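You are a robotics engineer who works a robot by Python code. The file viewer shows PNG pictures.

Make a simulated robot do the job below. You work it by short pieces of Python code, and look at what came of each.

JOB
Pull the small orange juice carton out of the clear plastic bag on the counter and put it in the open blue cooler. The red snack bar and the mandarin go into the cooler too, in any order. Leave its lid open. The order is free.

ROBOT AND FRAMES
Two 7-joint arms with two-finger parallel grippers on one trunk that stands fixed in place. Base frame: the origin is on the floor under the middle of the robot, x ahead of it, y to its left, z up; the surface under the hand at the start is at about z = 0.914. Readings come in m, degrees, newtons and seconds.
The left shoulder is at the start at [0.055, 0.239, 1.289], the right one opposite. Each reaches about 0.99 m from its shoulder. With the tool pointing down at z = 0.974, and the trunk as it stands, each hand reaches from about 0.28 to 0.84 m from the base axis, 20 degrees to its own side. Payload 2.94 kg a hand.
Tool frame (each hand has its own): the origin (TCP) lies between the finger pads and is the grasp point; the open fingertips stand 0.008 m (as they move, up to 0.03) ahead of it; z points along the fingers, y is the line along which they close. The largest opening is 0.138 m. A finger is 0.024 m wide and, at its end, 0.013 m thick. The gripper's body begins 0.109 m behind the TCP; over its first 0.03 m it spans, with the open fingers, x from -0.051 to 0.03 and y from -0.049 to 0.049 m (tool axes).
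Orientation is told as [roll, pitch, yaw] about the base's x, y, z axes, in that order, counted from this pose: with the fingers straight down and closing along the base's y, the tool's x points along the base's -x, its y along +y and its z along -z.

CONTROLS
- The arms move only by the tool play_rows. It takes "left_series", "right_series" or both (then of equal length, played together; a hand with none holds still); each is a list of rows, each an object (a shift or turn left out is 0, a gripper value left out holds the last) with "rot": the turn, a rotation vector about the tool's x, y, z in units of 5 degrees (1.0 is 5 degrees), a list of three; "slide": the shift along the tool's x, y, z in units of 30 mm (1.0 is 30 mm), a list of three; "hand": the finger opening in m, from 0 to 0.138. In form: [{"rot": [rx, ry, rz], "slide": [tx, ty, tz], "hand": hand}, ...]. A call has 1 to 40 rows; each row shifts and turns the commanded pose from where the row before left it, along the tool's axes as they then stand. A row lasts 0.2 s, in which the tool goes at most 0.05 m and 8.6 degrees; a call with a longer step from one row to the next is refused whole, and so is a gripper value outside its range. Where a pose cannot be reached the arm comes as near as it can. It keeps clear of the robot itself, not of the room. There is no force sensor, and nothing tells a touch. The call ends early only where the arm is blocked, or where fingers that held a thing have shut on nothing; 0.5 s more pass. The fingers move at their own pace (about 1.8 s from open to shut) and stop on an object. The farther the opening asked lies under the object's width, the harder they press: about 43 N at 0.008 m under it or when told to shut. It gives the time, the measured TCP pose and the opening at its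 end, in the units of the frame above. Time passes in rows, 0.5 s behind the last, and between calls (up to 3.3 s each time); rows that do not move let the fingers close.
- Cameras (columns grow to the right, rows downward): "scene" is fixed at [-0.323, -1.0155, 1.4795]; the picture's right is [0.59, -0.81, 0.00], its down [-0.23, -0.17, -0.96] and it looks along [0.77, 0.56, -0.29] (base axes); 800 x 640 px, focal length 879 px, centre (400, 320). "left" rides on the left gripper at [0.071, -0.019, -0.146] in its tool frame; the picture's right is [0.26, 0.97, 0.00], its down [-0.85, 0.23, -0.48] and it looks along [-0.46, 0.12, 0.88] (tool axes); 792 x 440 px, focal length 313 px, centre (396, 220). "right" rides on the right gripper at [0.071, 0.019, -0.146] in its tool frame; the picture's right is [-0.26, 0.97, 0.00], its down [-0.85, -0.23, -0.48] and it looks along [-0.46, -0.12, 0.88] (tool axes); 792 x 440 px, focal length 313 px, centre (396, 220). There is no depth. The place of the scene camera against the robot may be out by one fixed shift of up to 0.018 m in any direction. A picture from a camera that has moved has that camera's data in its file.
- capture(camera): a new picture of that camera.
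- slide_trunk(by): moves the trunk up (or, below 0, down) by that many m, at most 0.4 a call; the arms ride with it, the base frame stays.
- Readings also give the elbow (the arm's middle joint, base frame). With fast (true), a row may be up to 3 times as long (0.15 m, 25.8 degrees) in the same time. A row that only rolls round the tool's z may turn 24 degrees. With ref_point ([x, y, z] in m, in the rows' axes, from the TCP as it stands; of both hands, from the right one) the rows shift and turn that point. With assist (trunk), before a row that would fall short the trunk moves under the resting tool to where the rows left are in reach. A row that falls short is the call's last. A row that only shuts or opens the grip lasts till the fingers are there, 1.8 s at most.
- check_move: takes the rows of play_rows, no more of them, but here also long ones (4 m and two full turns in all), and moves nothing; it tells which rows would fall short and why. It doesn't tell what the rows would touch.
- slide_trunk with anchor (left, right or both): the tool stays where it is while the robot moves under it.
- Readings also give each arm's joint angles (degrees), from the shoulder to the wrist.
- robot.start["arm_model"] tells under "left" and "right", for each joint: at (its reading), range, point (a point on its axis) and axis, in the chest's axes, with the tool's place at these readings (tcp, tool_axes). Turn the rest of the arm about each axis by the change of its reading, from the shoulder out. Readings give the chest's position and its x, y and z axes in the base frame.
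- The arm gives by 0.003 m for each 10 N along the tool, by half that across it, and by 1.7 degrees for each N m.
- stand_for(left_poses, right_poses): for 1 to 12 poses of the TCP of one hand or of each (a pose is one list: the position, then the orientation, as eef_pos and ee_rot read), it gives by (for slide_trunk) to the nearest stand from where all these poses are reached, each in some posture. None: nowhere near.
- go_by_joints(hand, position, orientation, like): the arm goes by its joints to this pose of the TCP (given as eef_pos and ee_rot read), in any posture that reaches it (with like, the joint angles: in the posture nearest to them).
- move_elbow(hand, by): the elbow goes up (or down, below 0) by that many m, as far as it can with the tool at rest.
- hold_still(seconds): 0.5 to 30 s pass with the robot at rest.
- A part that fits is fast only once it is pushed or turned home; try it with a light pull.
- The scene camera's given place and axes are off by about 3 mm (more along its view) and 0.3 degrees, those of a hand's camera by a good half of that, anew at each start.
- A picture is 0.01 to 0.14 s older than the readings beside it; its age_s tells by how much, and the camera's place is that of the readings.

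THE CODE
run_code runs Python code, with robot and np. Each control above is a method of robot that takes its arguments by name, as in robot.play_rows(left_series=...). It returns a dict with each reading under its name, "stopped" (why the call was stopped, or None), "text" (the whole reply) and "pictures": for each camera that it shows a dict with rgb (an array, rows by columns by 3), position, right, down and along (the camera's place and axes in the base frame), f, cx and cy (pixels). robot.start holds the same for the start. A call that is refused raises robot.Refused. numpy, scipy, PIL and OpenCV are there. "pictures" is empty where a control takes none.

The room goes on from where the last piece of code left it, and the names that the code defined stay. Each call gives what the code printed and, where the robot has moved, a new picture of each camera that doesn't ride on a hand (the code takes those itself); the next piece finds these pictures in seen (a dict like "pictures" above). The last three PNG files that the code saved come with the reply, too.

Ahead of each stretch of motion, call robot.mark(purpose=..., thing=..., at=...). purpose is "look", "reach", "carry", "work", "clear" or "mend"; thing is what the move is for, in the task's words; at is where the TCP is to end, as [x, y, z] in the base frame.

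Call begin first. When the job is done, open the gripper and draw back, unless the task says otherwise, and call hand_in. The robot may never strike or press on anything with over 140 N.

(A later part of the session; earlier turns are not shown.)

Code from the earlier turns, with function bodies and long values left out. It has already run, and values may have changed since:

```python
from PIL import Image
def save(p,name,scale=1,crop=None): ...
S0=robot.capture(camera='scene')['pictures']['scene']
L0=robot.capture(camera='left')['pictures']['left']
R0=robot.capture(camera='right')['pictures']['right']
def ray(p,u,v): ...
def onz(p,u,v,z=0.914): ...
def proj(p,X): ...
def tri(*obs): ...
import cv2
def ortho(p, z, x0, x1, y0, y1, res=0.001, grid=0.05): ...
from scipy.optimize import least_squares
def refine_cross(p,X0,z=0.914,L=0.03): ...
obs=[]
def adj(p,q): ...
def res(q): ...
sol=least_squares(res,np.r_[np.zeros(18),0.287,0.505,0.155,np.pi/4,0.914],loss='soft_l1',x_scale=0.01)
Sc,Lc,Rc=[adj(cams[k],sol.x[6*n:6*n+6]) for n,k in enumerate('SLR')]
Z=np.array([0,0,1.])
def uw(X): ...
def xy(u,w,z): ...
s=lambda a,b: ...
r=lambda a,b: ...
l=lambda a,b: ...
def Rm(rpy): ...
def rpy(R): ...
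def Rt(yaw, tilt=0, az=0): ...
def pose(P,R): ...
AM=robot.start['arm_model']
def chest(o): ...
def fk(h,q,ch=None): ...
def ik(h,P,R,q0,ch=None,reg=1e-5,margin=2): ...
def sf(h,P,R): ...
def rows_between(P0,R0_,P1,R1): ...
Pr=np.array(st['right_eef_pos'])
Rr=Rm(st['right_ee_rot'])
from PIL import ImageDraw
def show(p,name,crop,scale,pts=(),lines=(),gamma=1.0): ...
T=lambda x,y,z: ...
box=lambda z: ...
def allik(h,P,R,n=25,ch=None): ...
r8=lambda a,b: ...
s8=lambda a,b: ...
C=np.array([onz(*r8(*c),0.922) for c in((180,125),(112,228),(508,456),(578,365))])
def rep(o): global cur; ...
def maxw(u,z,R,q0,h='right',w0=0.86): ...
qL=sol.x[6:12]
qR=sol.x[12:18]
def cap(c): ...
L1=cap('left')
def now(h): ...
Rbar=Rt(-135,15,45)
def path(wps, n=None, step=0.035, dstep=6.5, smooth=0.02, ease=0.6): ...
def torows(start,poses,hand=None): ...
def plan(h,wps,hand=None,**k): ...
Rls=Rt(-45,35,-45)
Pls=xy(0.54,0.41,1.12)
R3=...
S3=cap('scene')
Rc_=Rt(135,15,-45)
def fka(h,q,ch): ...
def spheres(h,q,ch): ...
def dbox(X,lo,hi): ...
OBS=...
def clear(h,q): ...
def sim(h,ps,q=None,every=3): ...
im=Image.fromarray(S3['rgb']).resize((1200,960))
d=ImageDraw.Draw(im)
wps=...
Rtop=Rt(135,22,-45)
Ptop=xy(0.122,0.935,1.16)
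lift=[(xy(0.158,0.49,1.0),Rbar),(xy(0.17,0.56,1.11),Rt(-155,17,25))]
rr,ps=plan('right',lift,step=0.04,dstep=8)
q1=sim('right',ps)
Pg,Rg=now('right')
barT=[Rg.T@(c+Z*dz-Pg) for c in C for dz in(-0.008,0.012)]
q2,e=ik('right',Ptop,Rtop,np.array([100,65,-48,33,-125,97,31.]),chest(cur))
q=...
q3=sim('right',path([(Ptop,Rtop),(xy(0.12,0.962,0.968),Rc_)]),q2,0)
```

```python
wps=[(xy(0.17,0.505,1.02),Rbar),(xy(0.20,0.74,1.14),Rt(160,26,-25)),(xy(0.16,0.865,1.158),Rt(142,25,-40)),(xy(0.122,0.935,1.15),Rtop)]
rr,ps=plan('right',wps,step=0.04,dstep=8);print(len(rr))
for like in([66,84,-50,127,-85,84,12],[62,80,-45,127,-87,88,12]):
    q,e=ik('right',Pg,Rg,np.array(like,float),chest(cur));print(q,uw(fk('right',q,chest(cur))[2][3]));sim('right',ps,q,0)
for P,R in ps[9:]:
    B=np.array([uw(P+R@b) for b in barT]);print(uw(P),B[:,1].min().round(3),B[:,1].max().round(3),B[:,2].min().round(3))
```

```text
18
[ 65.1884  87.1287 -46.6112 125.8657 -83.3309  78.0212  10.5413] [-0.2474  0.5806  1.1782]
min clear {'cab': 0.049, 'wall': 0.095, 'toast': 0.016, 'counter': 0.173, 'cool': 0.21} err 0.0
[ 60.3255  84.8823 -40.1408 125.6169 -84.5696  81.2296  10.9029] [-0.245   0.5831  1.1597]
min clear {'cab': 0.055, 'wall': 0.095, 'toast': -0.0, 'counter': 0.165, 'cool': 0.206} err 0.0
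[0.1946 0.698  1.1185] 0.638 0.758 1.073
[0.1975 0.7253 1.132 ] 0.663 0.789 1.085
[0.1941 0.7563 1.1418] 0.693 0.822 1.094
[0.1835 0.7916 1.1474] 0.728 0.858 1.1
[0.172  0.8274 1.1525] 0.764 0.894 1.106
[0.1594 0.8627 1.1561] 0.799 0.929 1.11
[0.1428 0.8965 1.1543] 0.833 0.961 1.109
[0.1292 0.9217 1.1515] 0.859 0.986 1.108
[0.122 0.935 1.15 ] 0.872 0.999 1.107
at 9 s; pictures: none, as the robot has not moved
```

```python
robot.mark(purpose='carry',thing='red snack bar',at=[float(v) for v in xy(0.12,0.962,0.97)])
rep(robot.move_elbow(hand='right',by=-0.035))
wps=[(xy(0.17,0.505,1.02),Rbar),(xy(0.205,0.74,1.145),Rt(160,26,-25)),(xy(0.165,0.865,1.163),Rt(142,25,-40)),(xy(0.122,0.935,1.155),Rtop)]
rr,ps=plan('right',wps,step=0.04,dstep=8);sim('right',ps,every=0)
chk=robot.check_move(right_series=rr)['text'];print(chk)
if 'every row' in chk and cur['right_elbow'][2]<1.21:
    rep(robot.play_rows(right_series=rr))
    R4=cap('right')
    rect=lambda z:[xy(0.046,0.856,z),xy(0.30,0.856,z),xy(0.30,1.041,z),xy(0.046,1.041,z),xy(0.046,0.856,z)]
    show(R4,'r.png',(0,0,792,440),2,[],[rect(1.095),rect(0.934)],0.8)
```

```text
time: 10.4
left_eef_pos: [0.672, 0.0929, 1.1231]
left_ee_rot: [0.3, -35.2, -45.0]
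left_opening: 0.1377
left_joint angles: [88.8, 61.7, -49.0, 111.4, 88.6, -77.3, 26.5]
left_elbow: [0.3789, 0.4727, 1.1945]
right_eef_pos: [0.4492, -0.2337, 0.9496]
right_ee_rot: [0.0, 15.0, -134.7]
right_opening: 0.0336
right_joint angles: [68.2, 88.1, -50.4, 126.4, -83.0, 76.4, 11.0]
right_elbow: [0.2391, -0.5866, 1.1883]
trunk travel left (down, up): [-0.299, 0.435]
chest position: [0.0433, 0.0004, 1.1294]
chest axes: [[0.9925, 0.0, -0.1219], [0.0, 1.0, 0.0001], [0.1219, -0.0001, 0.9925]]
min clear {'cab': 0.045, 'wall': 0.095, 'toast': 0.025, 'counter': 0.178, 'cool': 0.216} err 0.0
every row is in reach
time: 11.9
left_eef_pos: [0.6718, 0.0929, 1.1231]
left_ee_rot: [0.2, -35.2, -45.1]
left_opening: 0.1377
left_joint angles: [88.8, 61.7, -49.0, 111.4, 88.6, -77.4, 26.5]
left_elbow: [0.3789, 0.4727, 1.1945]
right_eef_pos: [0.5338, -0.2781, 1.058]
right_ee_rot: [1.9, 17.9, -154.3]
right_opening: 0.0223
right_joint angles: [79.3, 86.2, -47.4, 110.5, -81.7, 88.6, 20.3]
right_elbow: [0.254, -0.5704, 1.214]
right joints allow a turn about the tool's z of: [150.0, -190.0]
trunk travel left (down, up): [-0.3, 0.434]
chest position: [0.0431, 0.0004, 1.1294]
chest axes: [[0.9926, 0.0, -0.1218], [0.0, 1.0, 0.0001], [0.1218, -0.0001, 0.9926]]
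stopped in row 6 (right hand): the held thing left the tool; the commanded pose is now the measured one
at 12 s; pictures: scene, r.png
```

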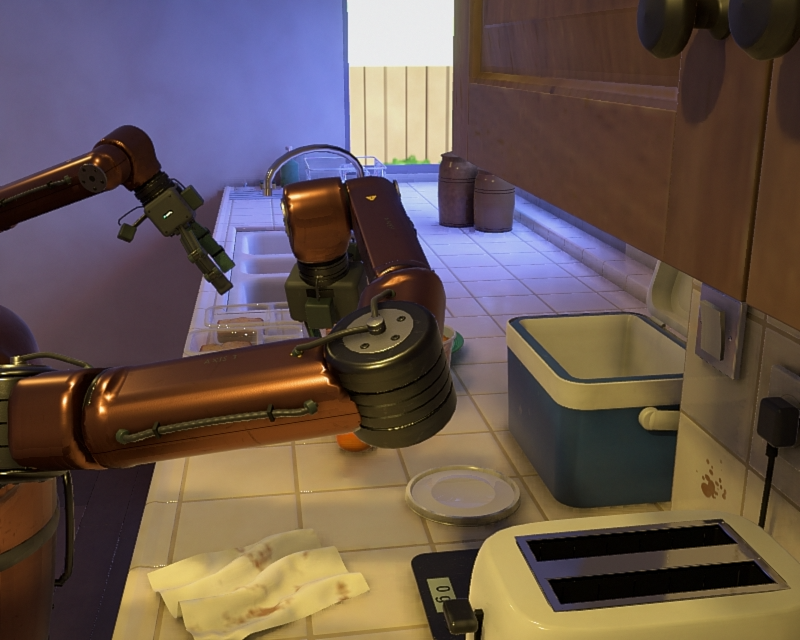

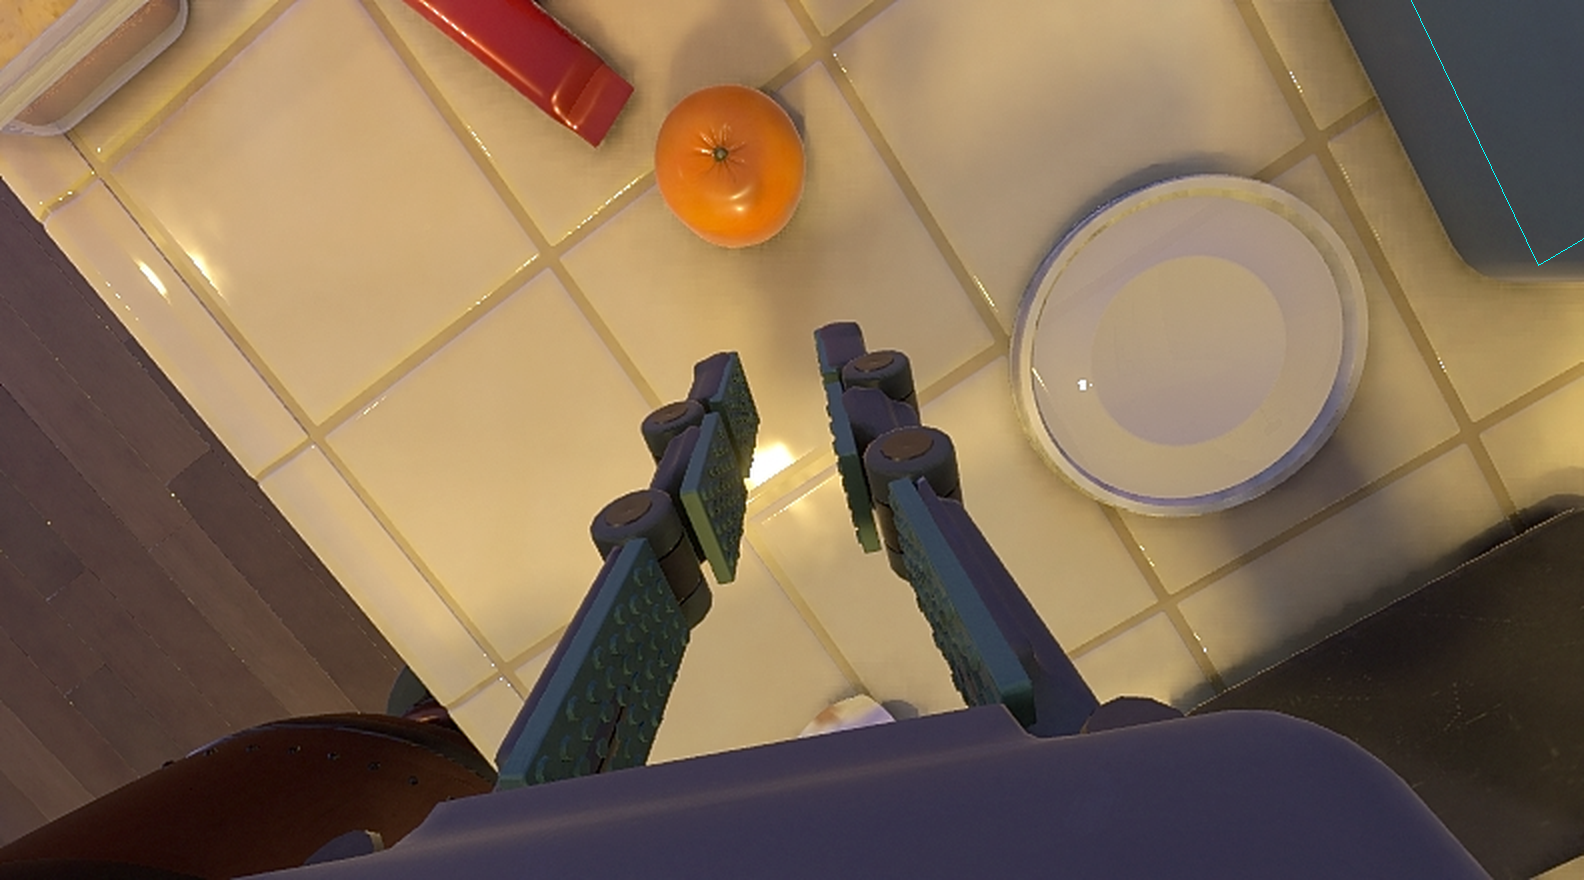

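```python
L4=cap('left');save(L4,'l.png',2)
show(R4,'r.png',(300,140,480,300),7,gamma=0.7);show(R3,'r3.png',(300,140,480,300),7,gamma=0.7)
```

```text
at 13 s; pictures: l.png, r.png, r3.png
```

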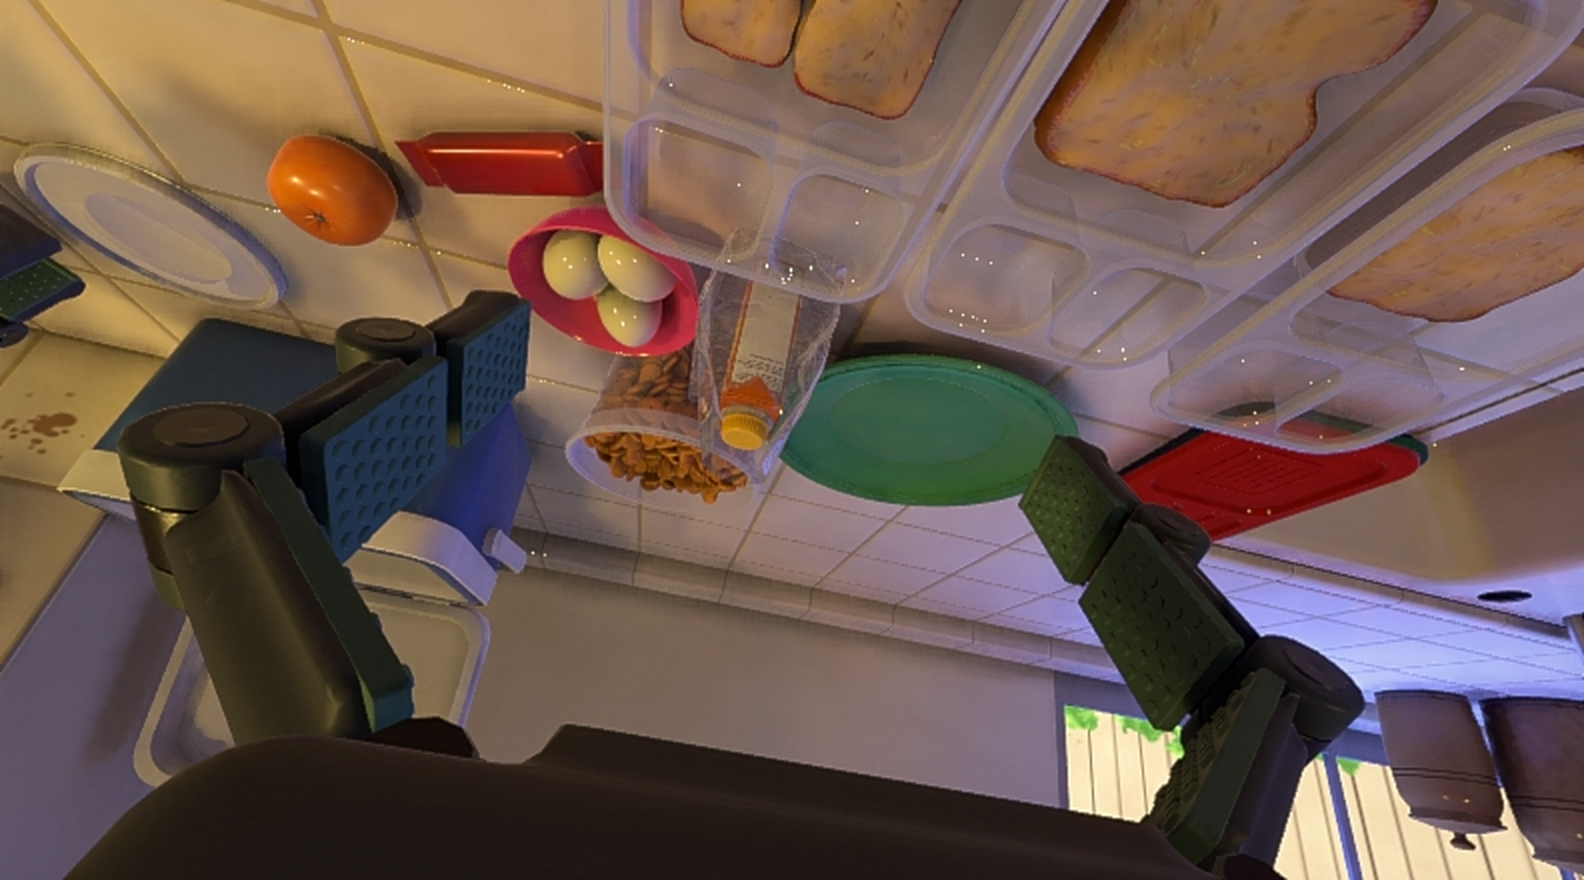

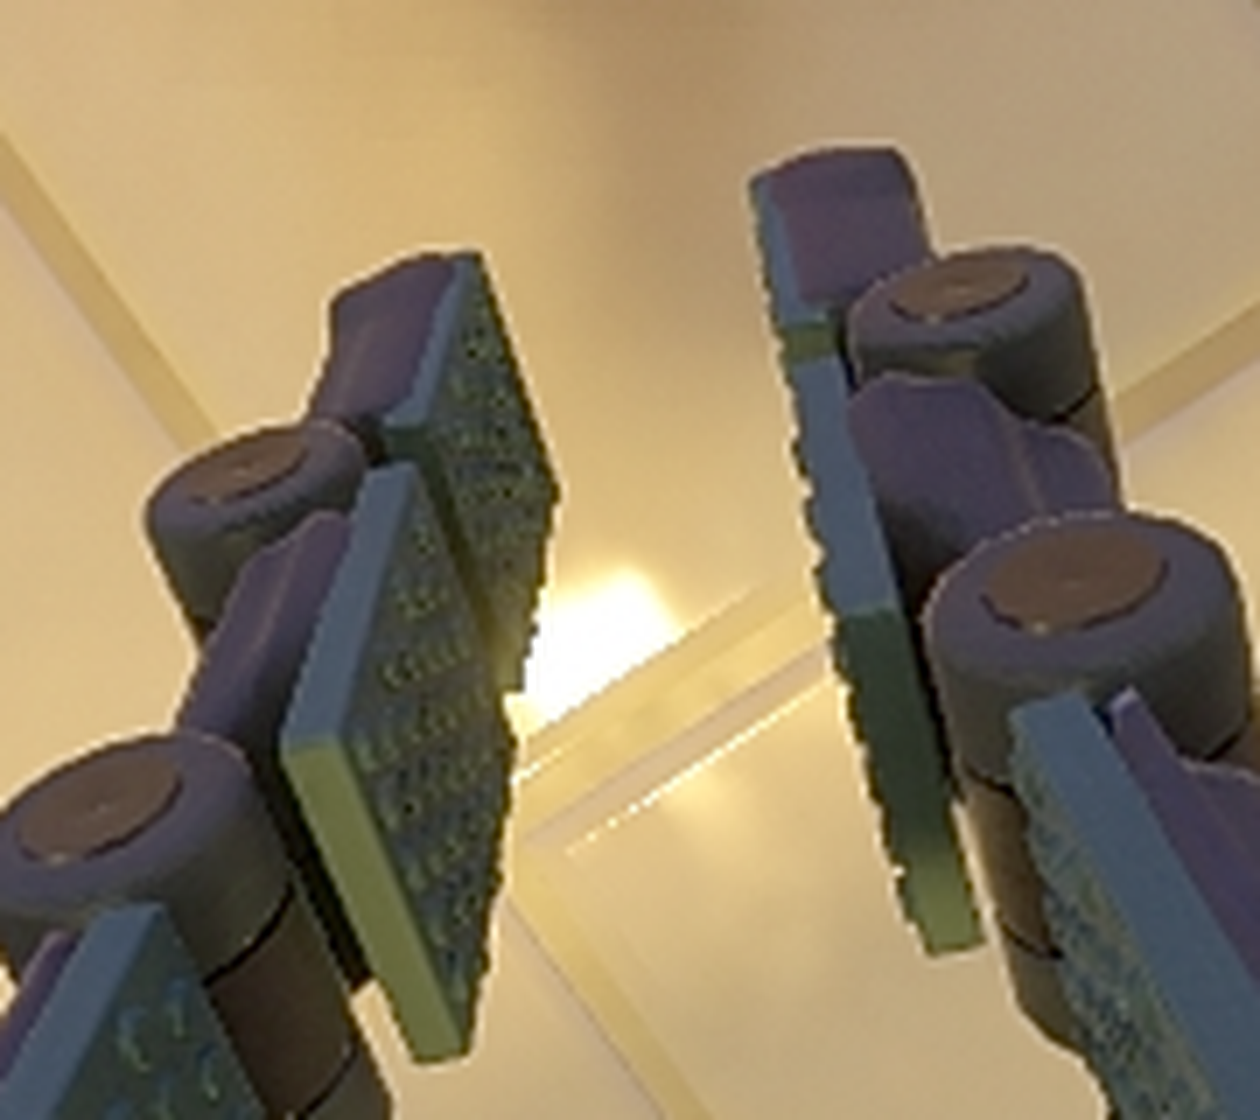

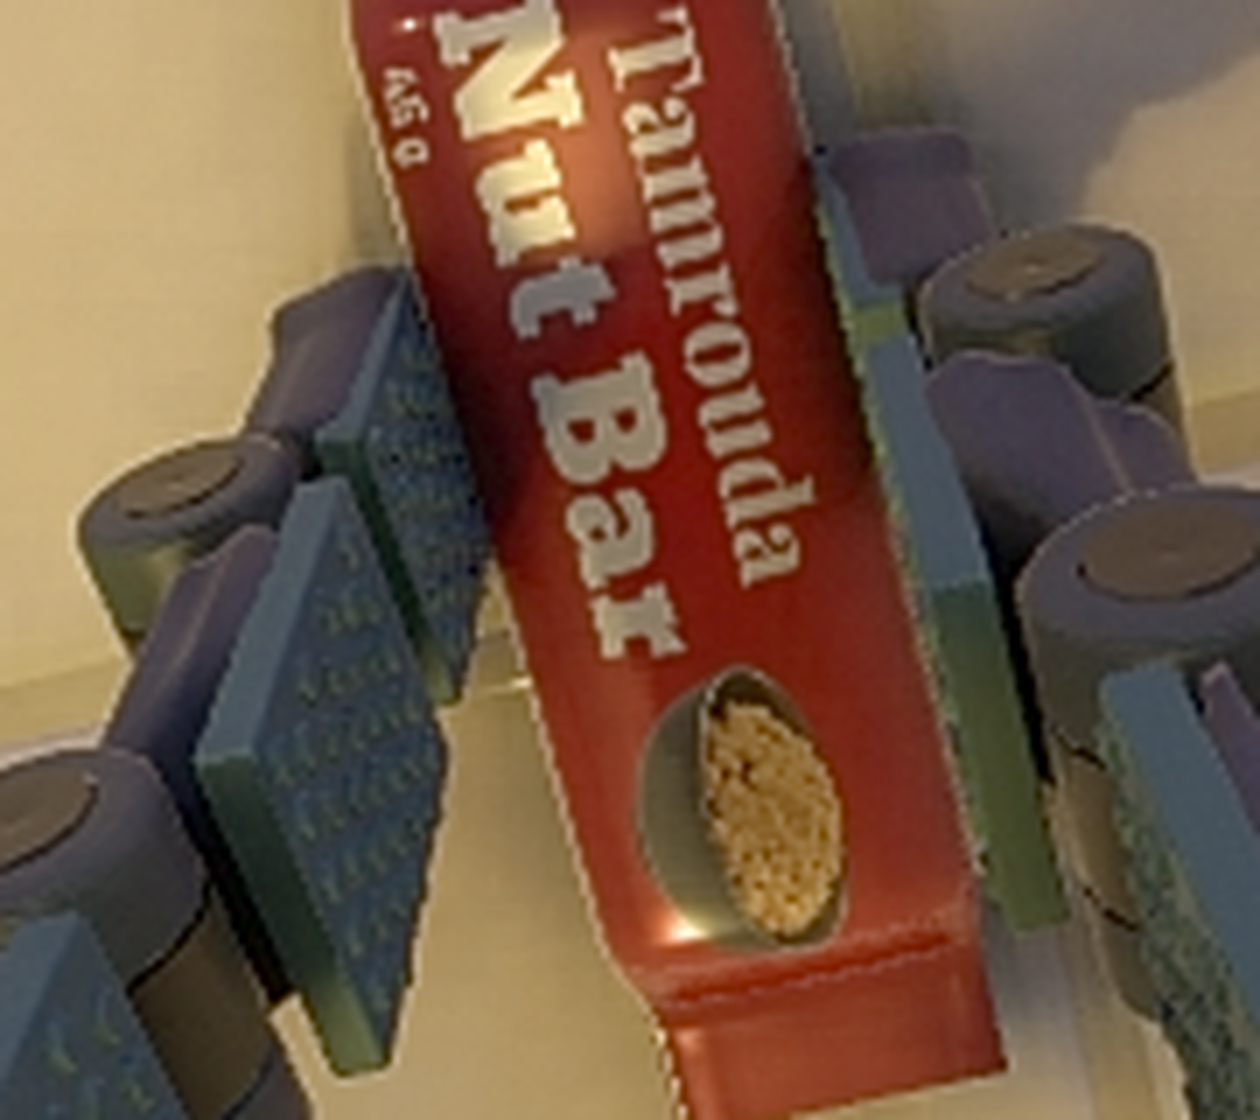

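```python
P4,R4t=now('right')
def toolray(p,Pt,Rt_,u,v):
    o,d=ray(p,u,v);return Rt_.T@(o-Pt),Rt_.T@d
def tp(p,Pt,Rt_,u,v,ax,val):
    o,d=toolray(p,Pt,Rt_,u,v);return o+d*(val-o[ax])/d[ax]
f7=lambda a,b:(300+a/7,140+b/7)
for n,px,x in(('L+',(480,253),.012),('L-',(558,492),-.012),('R+',(752,180),.012),('Lbase+',(425,425),.012),('Lbase-',(522,690),-.012),('Lmid+',(340,738),.012),('Lmid-',(466,1055),-.012)):
    print(n,tp(R4,P4,R4t,*f7(*px),0,x),tp(R4,P4,R4t,*f7(*px),1,-.0115))
print('open',[tp(Rc,Pr,Rr,a/2,b/2,1,y) for a,b,y in((528,432,-.069),(566,500,-.069),(1046,300,.069),(1052,384,.069))])
show(S3,'s.png',(235,430,325,520),10,[Pg,Pg+0.03*Rg[:,2]],[[Pg+Rg@[x,y,0.02] for x,y in((.012,.017),(-.012,.017),(-.012,.03),(.012,.03))]],0.6)
show(L4,'l.png',(120,30,370,190),6);show(R4,'r.png',(170,0,420,140),6)
```

```text
L+ [ 0.012  -0.011   0.0254] [ 0.011  -0.0115  0.0284]
L- [-0.012  -0.0115  0.0278] [-0.0121 -0.0115  0.028 ]
R+ [0.012  0.0122 0.026 ] [-0.16   -0.0115  0.5329]
Lbase+ [ 0.012  -0.0125 -0.0071] [ 0.0138 -0.0115 -0.0114]
Lbase- [-0.012  -0.0129 -0.0046] [-0.0084 -0.0115 -0.0107]
Lmid+ [ 0.012  -0.0135 -0.0463] [ 0.0154 -0.0115 -0.0521]
Lmid- [-0.012  -0.0141 -0.045 ] [-0.0058 -0.0115 -0.0526]
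open [array([ 0.0131, -0.069 ,  0.0032]), array([-0.0102, -0.069 ,  0.004 ]), array([0.0121, 0.069 , 0.0062]), array([-0.0113,  0.069 ,  0.0065])]
at 13 s; pictures: s.png, l.png, r.png
```

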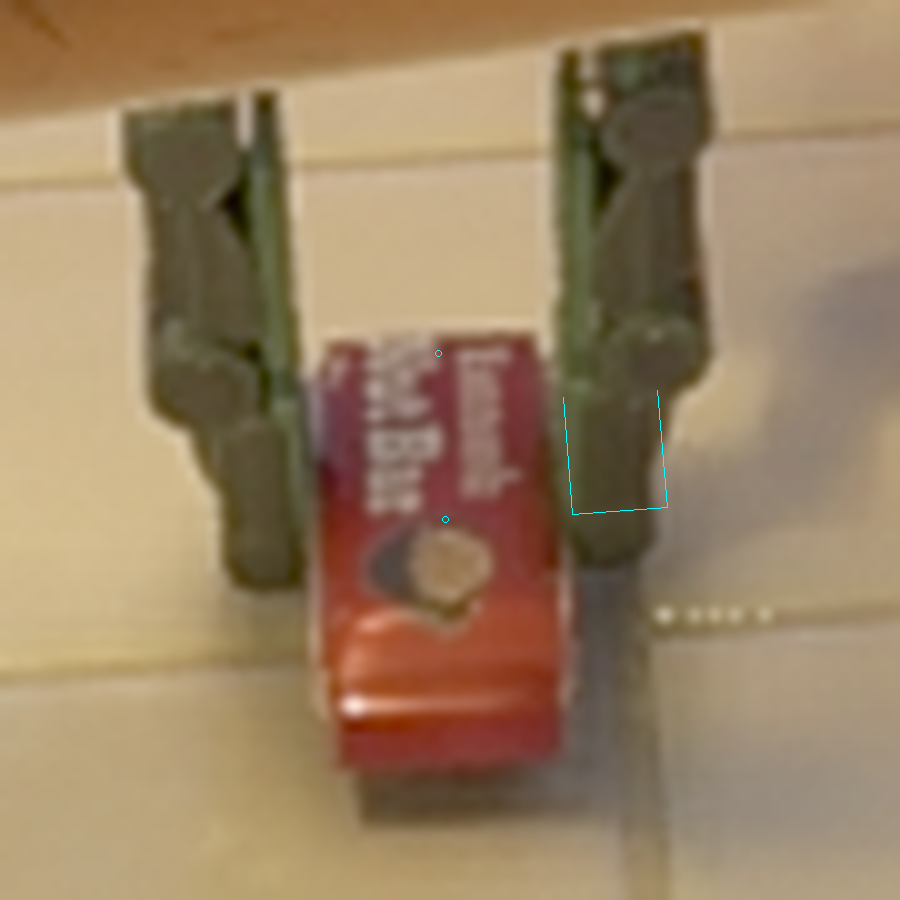

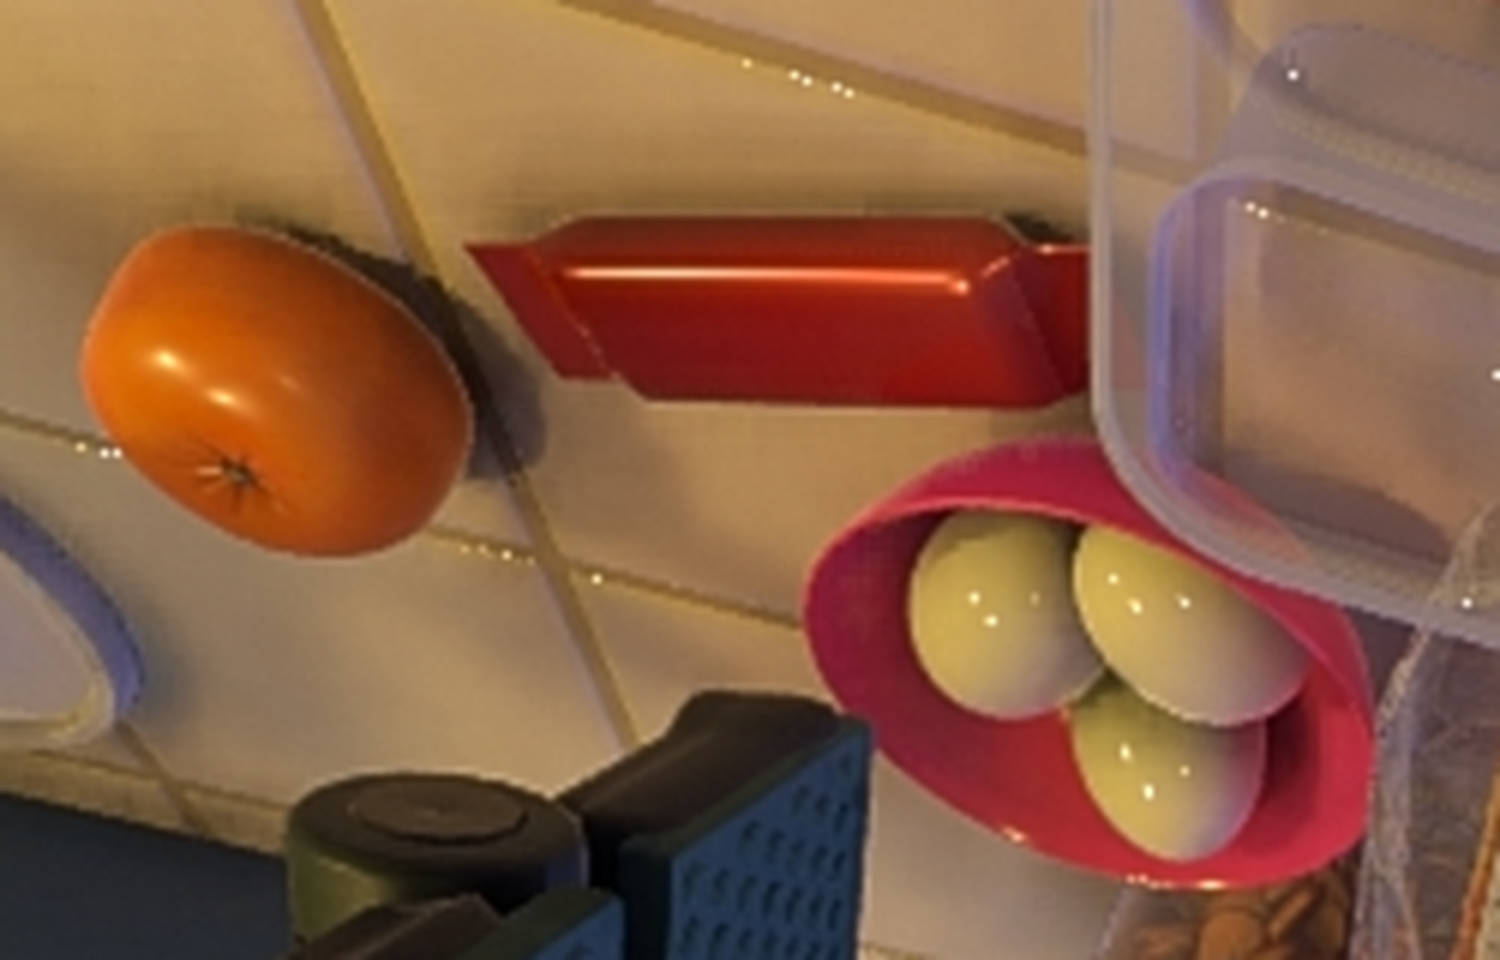

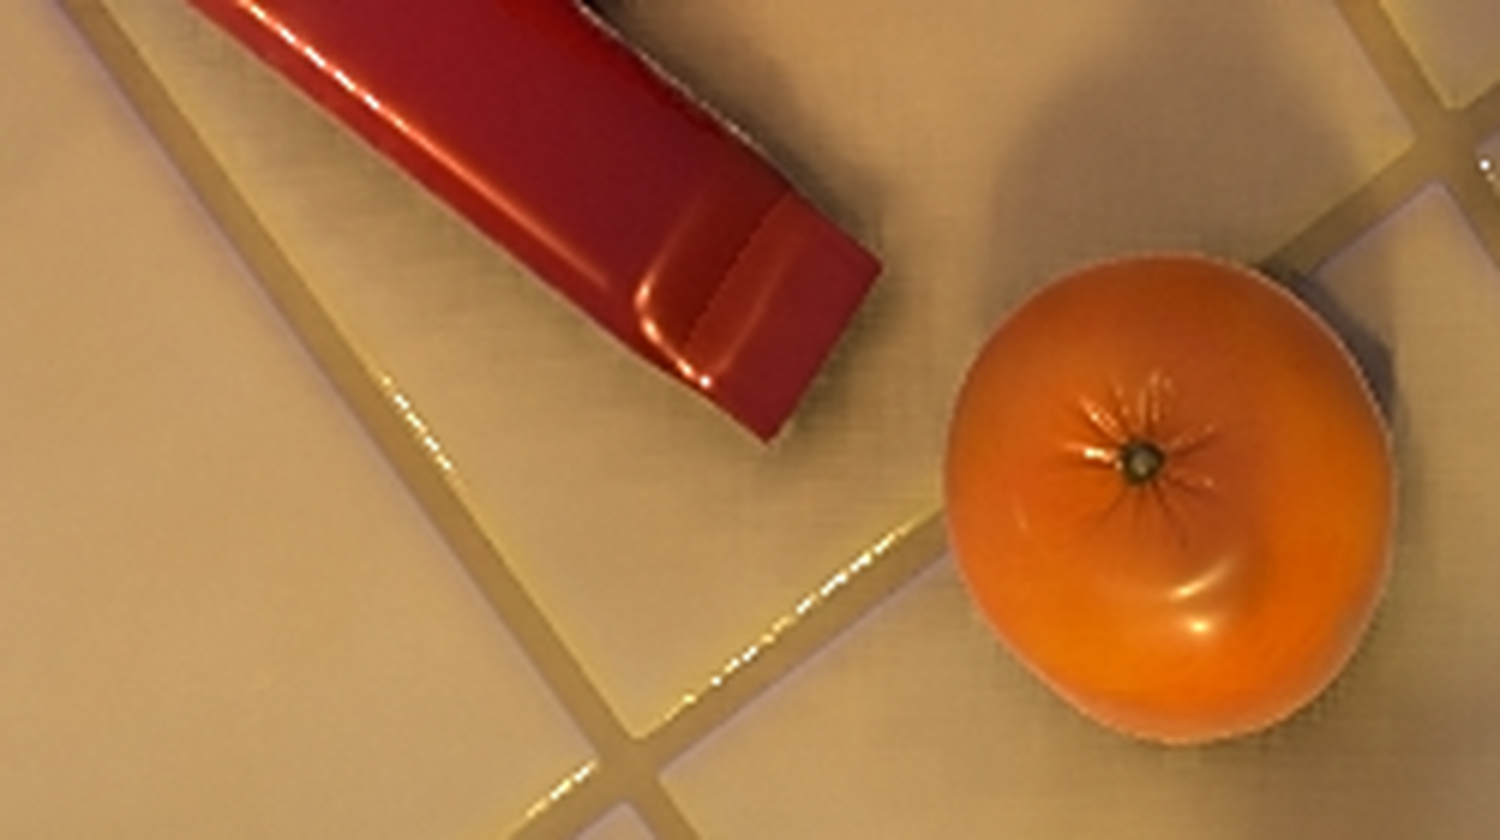

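```python
def unadj(p,c):
    p0,q=(L0,qL) if c=='L' else (R0,qR)
    M0=np.array([p0['right'],p0['down'],p0['along']]).T;M=np.array([p['right'],p['down'],p['along']]).T
    return adj(p,-np.r_[M@M0.T@q[:3],M@M0.T@q[3:]])
raw={'S0':S0,'L0':L0,'R0':R0}
for n in('L1','L3','L4','R1','R2','R3','R4'): raw[n]=unadj(globals()[n],n[0])
def readj(n,q):
    p=raw[n]
    if n[0]=='S': return adj(p,q[:6])
    p0,qq=(L0,q[6:12]) if n[0]=='L' else (R0,q[12:18])
    M0=np.array([p0['right'],p0['down'],p0['along']]).T;M=np.array([p['right'],p['down'],p['along']]).T
    return adj(p,np.r_[M@M0.T@qq[:3],M@M0.T@qq[3:]])
obs2=[(k+'0',px,i,j) for k,px,i,j in obs]
more={'R1':[(370,90),(582,207),(685,460),(1062,474),(835,527),(960,587)],'R2':[(410,56),(538,400),(860,315),(1217,219)],'R3':[(238,32),(430,520),(1425,292)],'R4':[(550,256),(316,436),(824,50),(1318,142),(1468,430),(1168,598),(1000,348)],'L4':[(353,57)]}
for n,ls in more.items():
    p=globals()[n]
    for a,b in ls:
        X=refine_cross(p,onz(p,a/2,b/2),L=0.018);v=uw(X);i=round((v[0]-0.2923)/0.156);j=round((v[1]-0.506)/0.156)
        print(n,v[:2]-[0.2923+i*.1561,0.5061+j*.1561],i,j);obs2.append((n,proj(p,X),i,j))
for i,j in((0,1),(1,0),(1,2)):
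    X=refine_cross(L1,xy(0.2923+i*.1561,0.5061+j*.1561,0.914),L=0.018);obs2.append(('L1',proj(L1,X),i,j))
l6=lambda a,b:('L4',120+a/6,30+b/6);r6=lambda a,b:('R4',170+a/6,b/6)
ties={'stem':[('L0',315.5,65),('R0',479,243.5),('S0',353.75,420),l6(237,474),r6(1141,462)],'cap':[('L0',405.5,231),('S0',339,319.5),('L3',371.5,217),('L1',341+598/9,201+752/9)],'b1':[l6(466,245),r6(769,443)],'b2':[l6(560,378),r6(884,268)]}
def res2(q):
    cc={n:readj(n,q) for n in raw}
    u0,w0,s_,th,z=q[18:]
    Uu=np.array([np.cos(th),np.sin(th),0]);Ww=np.array([np.sin(th),-np.cos(th),0]);r_=[]
    for n,px,i,j in obs2: r_+=list((proj(cc[n],Uu*(u0+i*s_)+Ww*(w0+j*s_)+[0,0,z])-px)/(0.5 if n[0]=='S' else 1.0))
    for t in ties.values():
        X,e=tri(*[(cc[n],a,b) for n,a,b in t])
        for n,a,b in t: r_+=list((proj(cc[n],X)-[a,b])/1.0)
    r_+=list(q[0:3]/0.011)+list(q[3:6]/0.004)+list(q[6:9]/0.0015)+list(q[9:12]/0.0025)+list(q[12:15]/0.0015)+list(q[15:18]/0.0025)+[(z-0.914)/0.01]
    return np.array(r_)
sol2=least_squares(res2,sol.x,loss='soft_l1',x_scale=0.01)
print(sol2.x[:18].reshape(3,6),sol2.x[18:]);print(np.round(sol2.fun,1))
cc={n:readj(n,sol2.x) for n in raw}
for k,t in ties.items():
    X,e=tri(*[(cc[n],a,b) for n,a,b in t]);print(k,X,uw(X))
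```

```text
R1 [0.0013 0.002 ] -4 0
R1 [0.0015 0.0025] -3 0
R1 [0.002 0.002] -2 1
R1 [0.0021 0.0014] 0 0
R1 [0.0025 0.001 ] -1 1
R1 [0.0024 0.0012] 0 1
R2 [ 0.0037 -0.0018] 0 -1
R2 [0.003  0.0001] -1 -1
R2 [ 0.0016 -0.0042] -1 0
R2 [ 0.0033 -0.0007] -1 1
R3 [ 0.0022 -0.0038] 0 -1
R3 [ 0.0023 -0.0036] -1 -1
R3 [ 0.0017 -0.0009] -1 1
R4 [0.0016 0.    ] 0 0
R4 [ 0.0014 -0.0018] 0 -1
R4 [0.0014 0.0003] 0 1
R4 [0.0015 0.    ] -1 2
R4 [0.0005 0.0012] -2 2
R4 [0.001  0.0004] -2 1
R4 [ 0.0016 -0.0007] -1 1
L4 [0.0028 0.0143] 0 0
[[-0.0077  0.0069  0.0088  0.0012  0.0024  0.0029]
 [ 0.0003 -0.0005 -0.0003 -0.001   0.0003  0.    ]
 [ 0.0007  0.0023  0.0006 -0.0006 -0.0042 -0.0018]] [0.2945 0.5059 0.1561 0.7845 0.9141]
[ -0.   -0.2  -0.2   0.1   0.1  -0.1   0.5   0.3  -0.4   0.1  -0.1  -0.
   0.    0.   -1.2  -0.9   0.4   0.1   0.    0.5   0.3   0.3  -0.3   0.1
   0.   -0.6   0.3   0.3   0.2   0.5  -0.    0.6  -0.1   0.5   0.1   0.5
   0.1   0.4   0.    0.3   0.1  -0.2  -0.1   0.    0.2   0.4  -0.4  -1.4
  -0.1  -1.5  -0.2  -0.8   0.3  -0.5  -0.4  -0.4  -0.   -0.3   0.6   1.5
  -1.4   1.6   3.2  -1.3   0.6   1.5   2.1  -1.5   2.2   0.3   1.6  -0.4
  -1.7   0.   -0.6  -0.8  -1.8  -0.5  -0.2  -0.6  -1.3  -0.   -1.1   0.3
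  -0.2  -0.3  -6.4 -14.5   0.1  -0.2  -0.7  -0.3  -0.1  -0.8  -0.1  -0.3
   0.7   0.2   1.    0.4   0.2   0.4  -0.9   1.7   0.   -0.1  -0.2   0.6
   0.5   1.8  -0.   -0.8   0.5   0.5  -0.    0.8   0.4   0.4  -0.    0.7
  -0.7   0.6   0.8   0.3   0.6   0.7   0.2  -0.4  -0.2  -0.4   0.1   0.
   0.4   1.5   0.4  -0.2  -1.7  -0.7   0. ]
stem [ 0.6144 -0.2327  0.9585] [0.27   0.599  0.9585]
cap [ 0.8078 -0.0415  1.0342] [0.5419 0.6006 1.0342]
b1 [ 0.6152 -0.1719  0.9253] [0.3135 0.5565 0.9253]
b2 [ 0.6416 -0.1857  0.9257] [0.3224 0.585  0.9257]
at 13 s; pictures: none, as the robot has not moved
```

```python
obs2=[o for o in obs2 if o[0]!='L4']
sol2=least_squares(res2,sol2.x,loss='soft_l1',x_scale=0.01);cc={n:readj(n,sol2.x) for n in raw}
qS,qL,qR=sol2.x[:6],sol2.x[6:12],sol2.x[12:18];print(sol2.x)
pt={k:tri(*[(cc[n],a,b) for n,a,b in t])[0] for k,t in ties.items()}
oz=lambda t,z:onz(cc[t[0]],t[1],t[2],z)
for a,b,z in((l6(650,401),l6(1040,407),0.935),(l6(580,216),l6(985,216),0.918),(r6(190,0),r6(620,350),0.922)):
    d=oz(b,z)-oz(a,z);print(np.degrees(np.arctan2(d[1],d[0])))
for z in(0.955,0.96,0.965): print('bowl',z,[uw(oz(l6(*p),z))[:2] for p in((805,620),(1000,497),(1370,740),(1200,885))])
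print('box',[uw(oz(l6(*p),0.975))[:2] for p in((1090,20),(1090,400),(1180,550))])
az=62.5;A=np.array([np.cos(np.radians(az)),np.sin(np.radians(az)),0])
Cb=(pt['b1']+pt['b2'])/2+0.0625*A;print(Cb,uw(Cb))
Rbar=Rt(az-180,12,az);tip=Cb-0.004*A;tip[2]=0.9178;Pbar=tip-0.0285*Rbar[:,2];print(Pbar)
def fingers(P,R,op,zt=0.0285):
    out=[]
    for sg in(1,-1):
        for z,hw,th in((zt,.012,.013),(zt-0.037,.016,.02),(zt-0.075,.018,.024)):
            out.append([P+R@[x,sg*y,z] for x,y in((hw,op/2),(-hw,op/2),(-hw,op/2+th),(hw,op/2+th),(hw,op/2))])
    return out
F=fingers(Pbar,Rbar,0.052)
im=ortho(cc['L4'],0.96,0.55,0.85,-0.3,0.0,0.0003)
for ln in F: cv2.polylines(im,[np.array([[(0-X[1])/.0003,(0.85-X[0])/.0003] for X in ln]).astype('i4')],False,(0,255,0))
Image.fromarray(im).save('l.png')
```

```text
[-0.0073  0.0061  0.0088  0.0011  0.0024  0.004   0.0005 -0.0003 -0.0013
 -0.0006  0.0004  0.0002  0.0008  0.002   0.0006 -0.0005 -0.0038 -0.0009
  0.2938  0.5058  0.1561  0.7856  0.914 ]
64.02848184046982
63.86209995057035
-117.95042393717137
bowl 0.955 [array([0.3781, 0.6025]), array([0.4226, 0.5505]), array([0.4957, 0.5937]), array([0.46  , 0.6665])]
bowl 0.96 [array([0.381 , 0.5957]), array([0.4246, 0.5447]), array([0.4963, 0.5871]), array([0.4613, 0.6584])]
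bowl 0.965 [array([0.384 , 0.5888]), array([0.4267, 0.5389]), array([0.4968, 0.5804]), array([0.4626, 0.6502])]
box [array([0.4505, 0.4353]), array([0.4473, 0.4998]), array([0.4614, 0.5285])]
[ 0.6576 -0.1229  0.9251] [0.378  0.5519 0.9251]
[ 0.653  -0.1318  0.9457]
at 13 s; pictures: l.png
```

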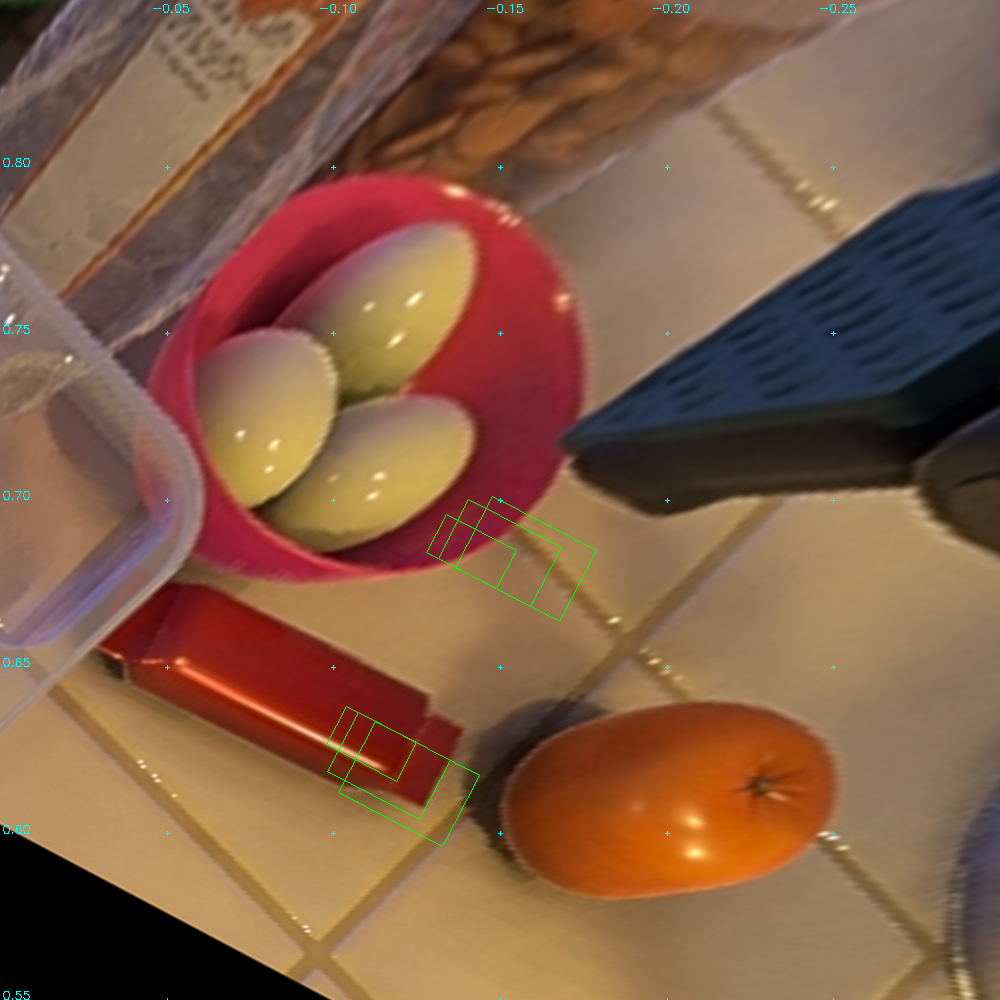

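```python
az=63;A=np.array([np.cos(np.radians(az)),np.sin(np.radians(az)),0])
Cb=(pt['b1']+pt['b2'])/2+0.0625*A
Rbar=Rt(az-180,9,az);tip=Cb-0.022*A;tip[2]=0.9172;Pbar=tip-0.0285*Rbar[:,2];print(Pbar)
bowl=np.array([0.740,-0.116])
print([round(min(np.linalg.norm(X[:2]-bowl) for X in ln)-0.059,4) for ln in fingers(Pbar,Rbar,0.05)])
robot.mark(purpose='mend',thing='red snack bar',at=[float(v) for v in Pbar])
Ppre=Pbar-0.065*Rbar[:,2]
rr,ps=plan('right',[(Ppre+[-0.02,-0.02,0.025],Rt(az-185,10,az)),(Ppre,Rbar)],hand=0.05,step=0.04,dstep=8);sim('right',ps,every=0)
chk=robot.check_move(right_series=rr)['text'];print(len(rr),chk)
if 'every row' in chk:
    rep(robot.play_rows(right_series=rr))
    R5=cap('right');B_=np.cross(Z,A)
    show(R5,'r.png',(200,0,600,330),4,[Cb],[[Cb+a*A+b*B_ for a,b in((.0625,.015),(.0625,-.015),(-.0625,-.015),(-.0625,.015),(.0625,.015))]]+[fingers(Pbar,Rbar,0.05)[i] for i in(0,1,3,4)]+[[np.r_[bowl+0.059*np.array([np.cos(t),np.sin(t)]),0.96] for t in np.linspace(0,6.3,40)]],0.8)
```

```text
[ 0.6451 -0.1463  0.9453]
[np.float64(0.004), np.float64(0.0023), np.float64(0.0045), np.float64(0.0509), np.float64(0.0518), np.float64(0.0539)]
min clear {'cab': 0.1, 'wall': 0.26, 'toast': 0.053, 'counter': 0.176, 'cool': 0.152} err 0.0
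8 every row is in reach
time: 14.9
left_eef_pos: [0.6717, 0.0928, 1.1234]
left_ee_rot: [0.2, -35.2, -45.1]
left_opening: 0.1377
left_joint angles: [88.8, 61.7, -49.0, 111.4, 88.6, -77.4, 26.5]
left_elbow: [0.3789, 0.4727, 1.1945]
right_eef_pos: [0.6392, -0.1551, 1.0085]
right_ee_rot: [-0.1, 9.1, -116.9]
right_opening: 0.0495
right_joint angles: [87.1, 55.7, -56.0, 80.4, -86.3, 96.3, -19.1]
right_elbow: [0.403, -0.4451, 1.1687]
right joints allow a turn about the tool's z of: [190.0, -150.0]
trunk travel left (down, up): [-0.3, 0.434]
chest position: [0.043, 0.0004, 1.1295]
chest axes: [[0.9926, 0.0, -0.1216], [0.0, 1.0, 0.0001], [0.1216, -0.0001, 0.9926]]
at 15 s; pictures: scene, r.png
```

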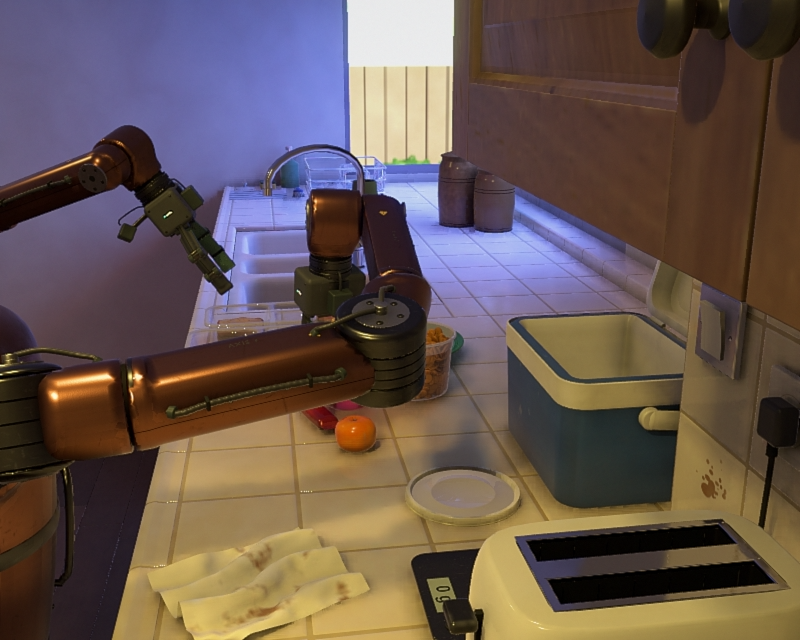

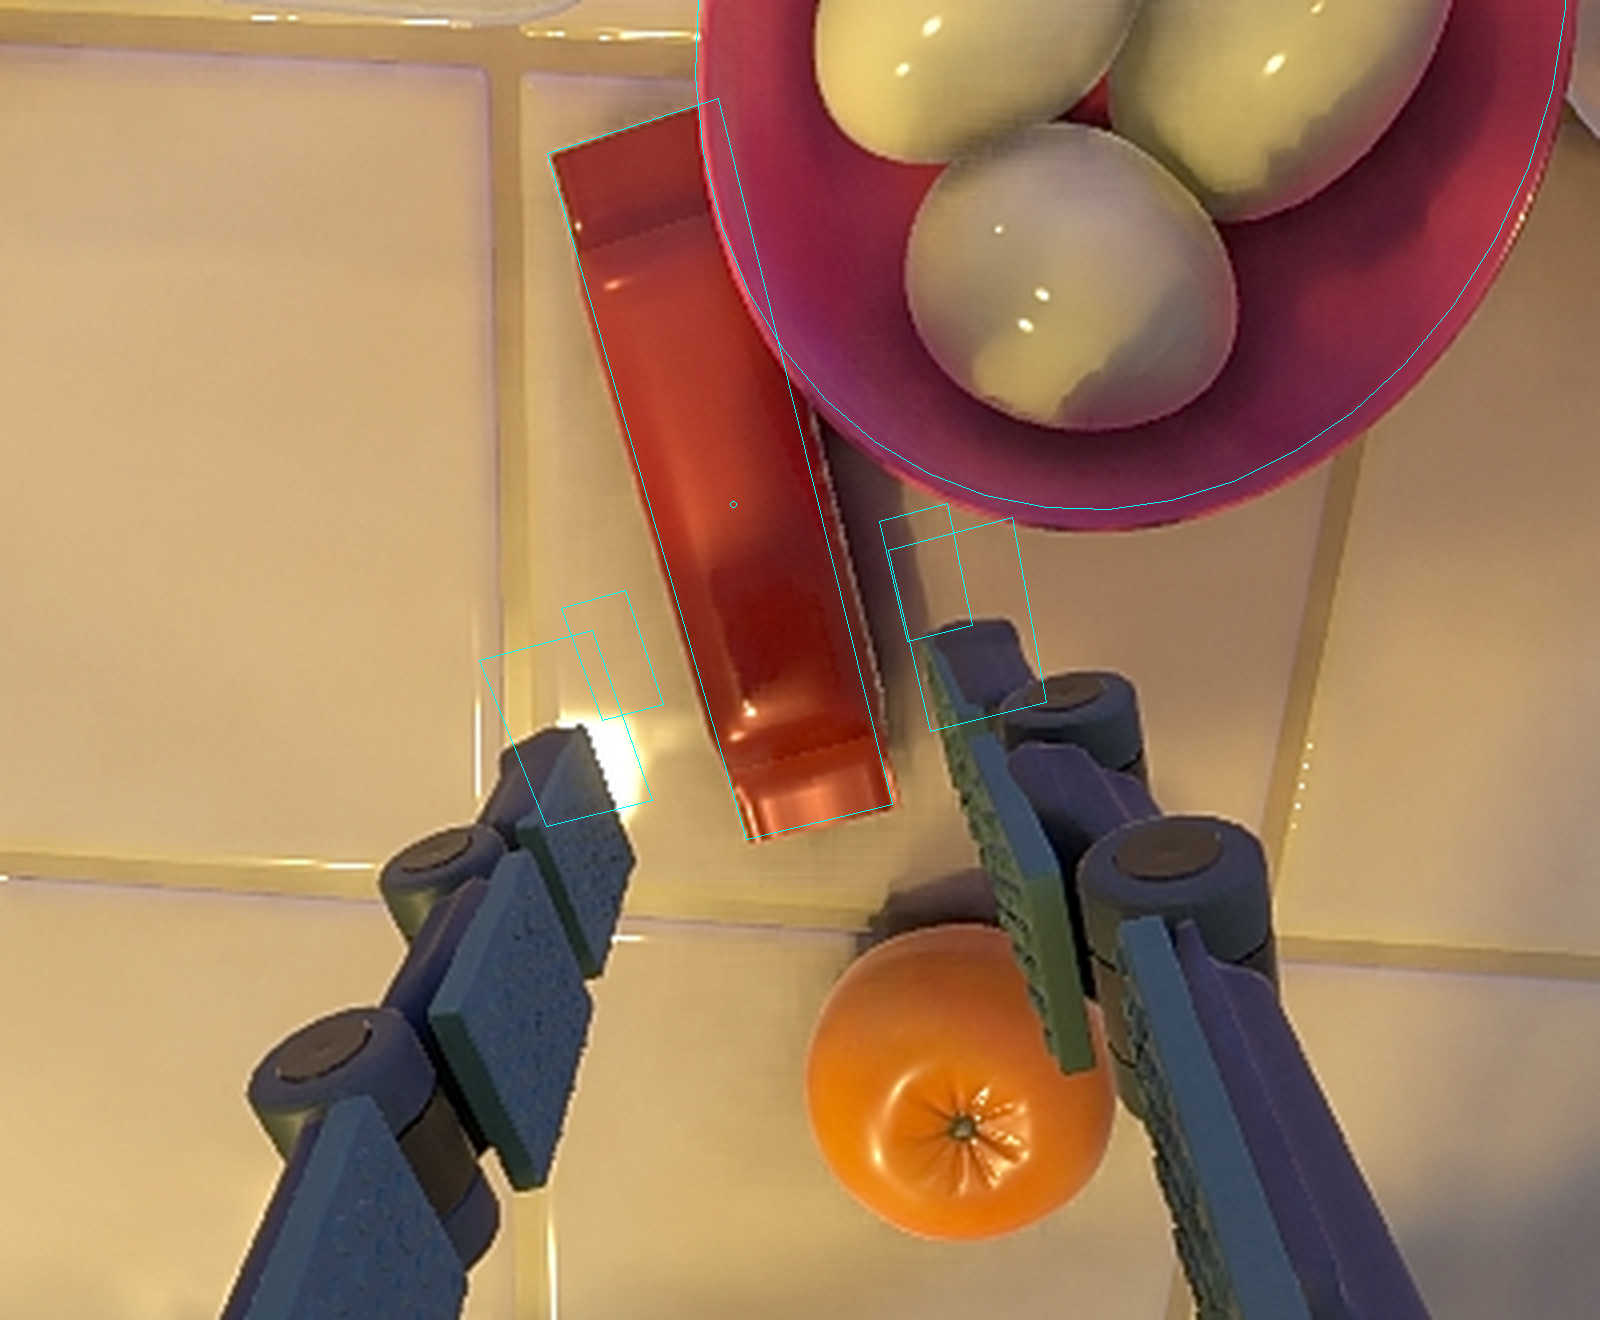

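```python
tip=Cb-0.0245*A+0.0005*B_;tip[2]=0.917;Pbar=tip-0.0285*Rbar[:,2]
rr,ps=plan('right',[(Pbar,Rbar)],n=5)
rep(robot.play_rows(right_series=rr+[{},{'hand':0.031}]))
R6=cap('right');L6=cap('left')
show(R6,'r.png',(250,50,550,330),4,gamma=0.7);show(L6,'l.png',(120,30,370,190),6,gamma=0.7)
```

```text
time: 16.9
left_eef_pos: [0.6719, 0.093, 1.1232]
left_ee_rot: [0.3, -35.2, -44.9]
left_opening: 0.1377
left_joint angles: [88.8, 61.7, -49.0, 111.4, 88.6, -77.4, 26.5]
left_elbow: [0.3789, 0.4727, 1.1945]
right_eef_pos: [0.6447, -0.1477, 0.9454]
right_ee_rot: [0.2, 8.8, -117.0]
right_opening: 0.0332
right_joint angles: [82.7, 54.2, -57.9, 81.6, -89.9, 91.1, -18.7]
right_elbow: [0.4053, -0.4451, 1.141]
right joints allow a turn about the tool's z of: [190.0, -150.0]
trunk travel left (down, up): [-0.3, 0.434]
chest position: [0.0432, 0.0005, 1.1294]
chest axes: [[0.9926, 0.0, -0.1218], [0.0, 1.0, 0.0], [0.1218, 0.0, 0.9926]]
at 17 s; pictures: scene, r.png, l.png
```

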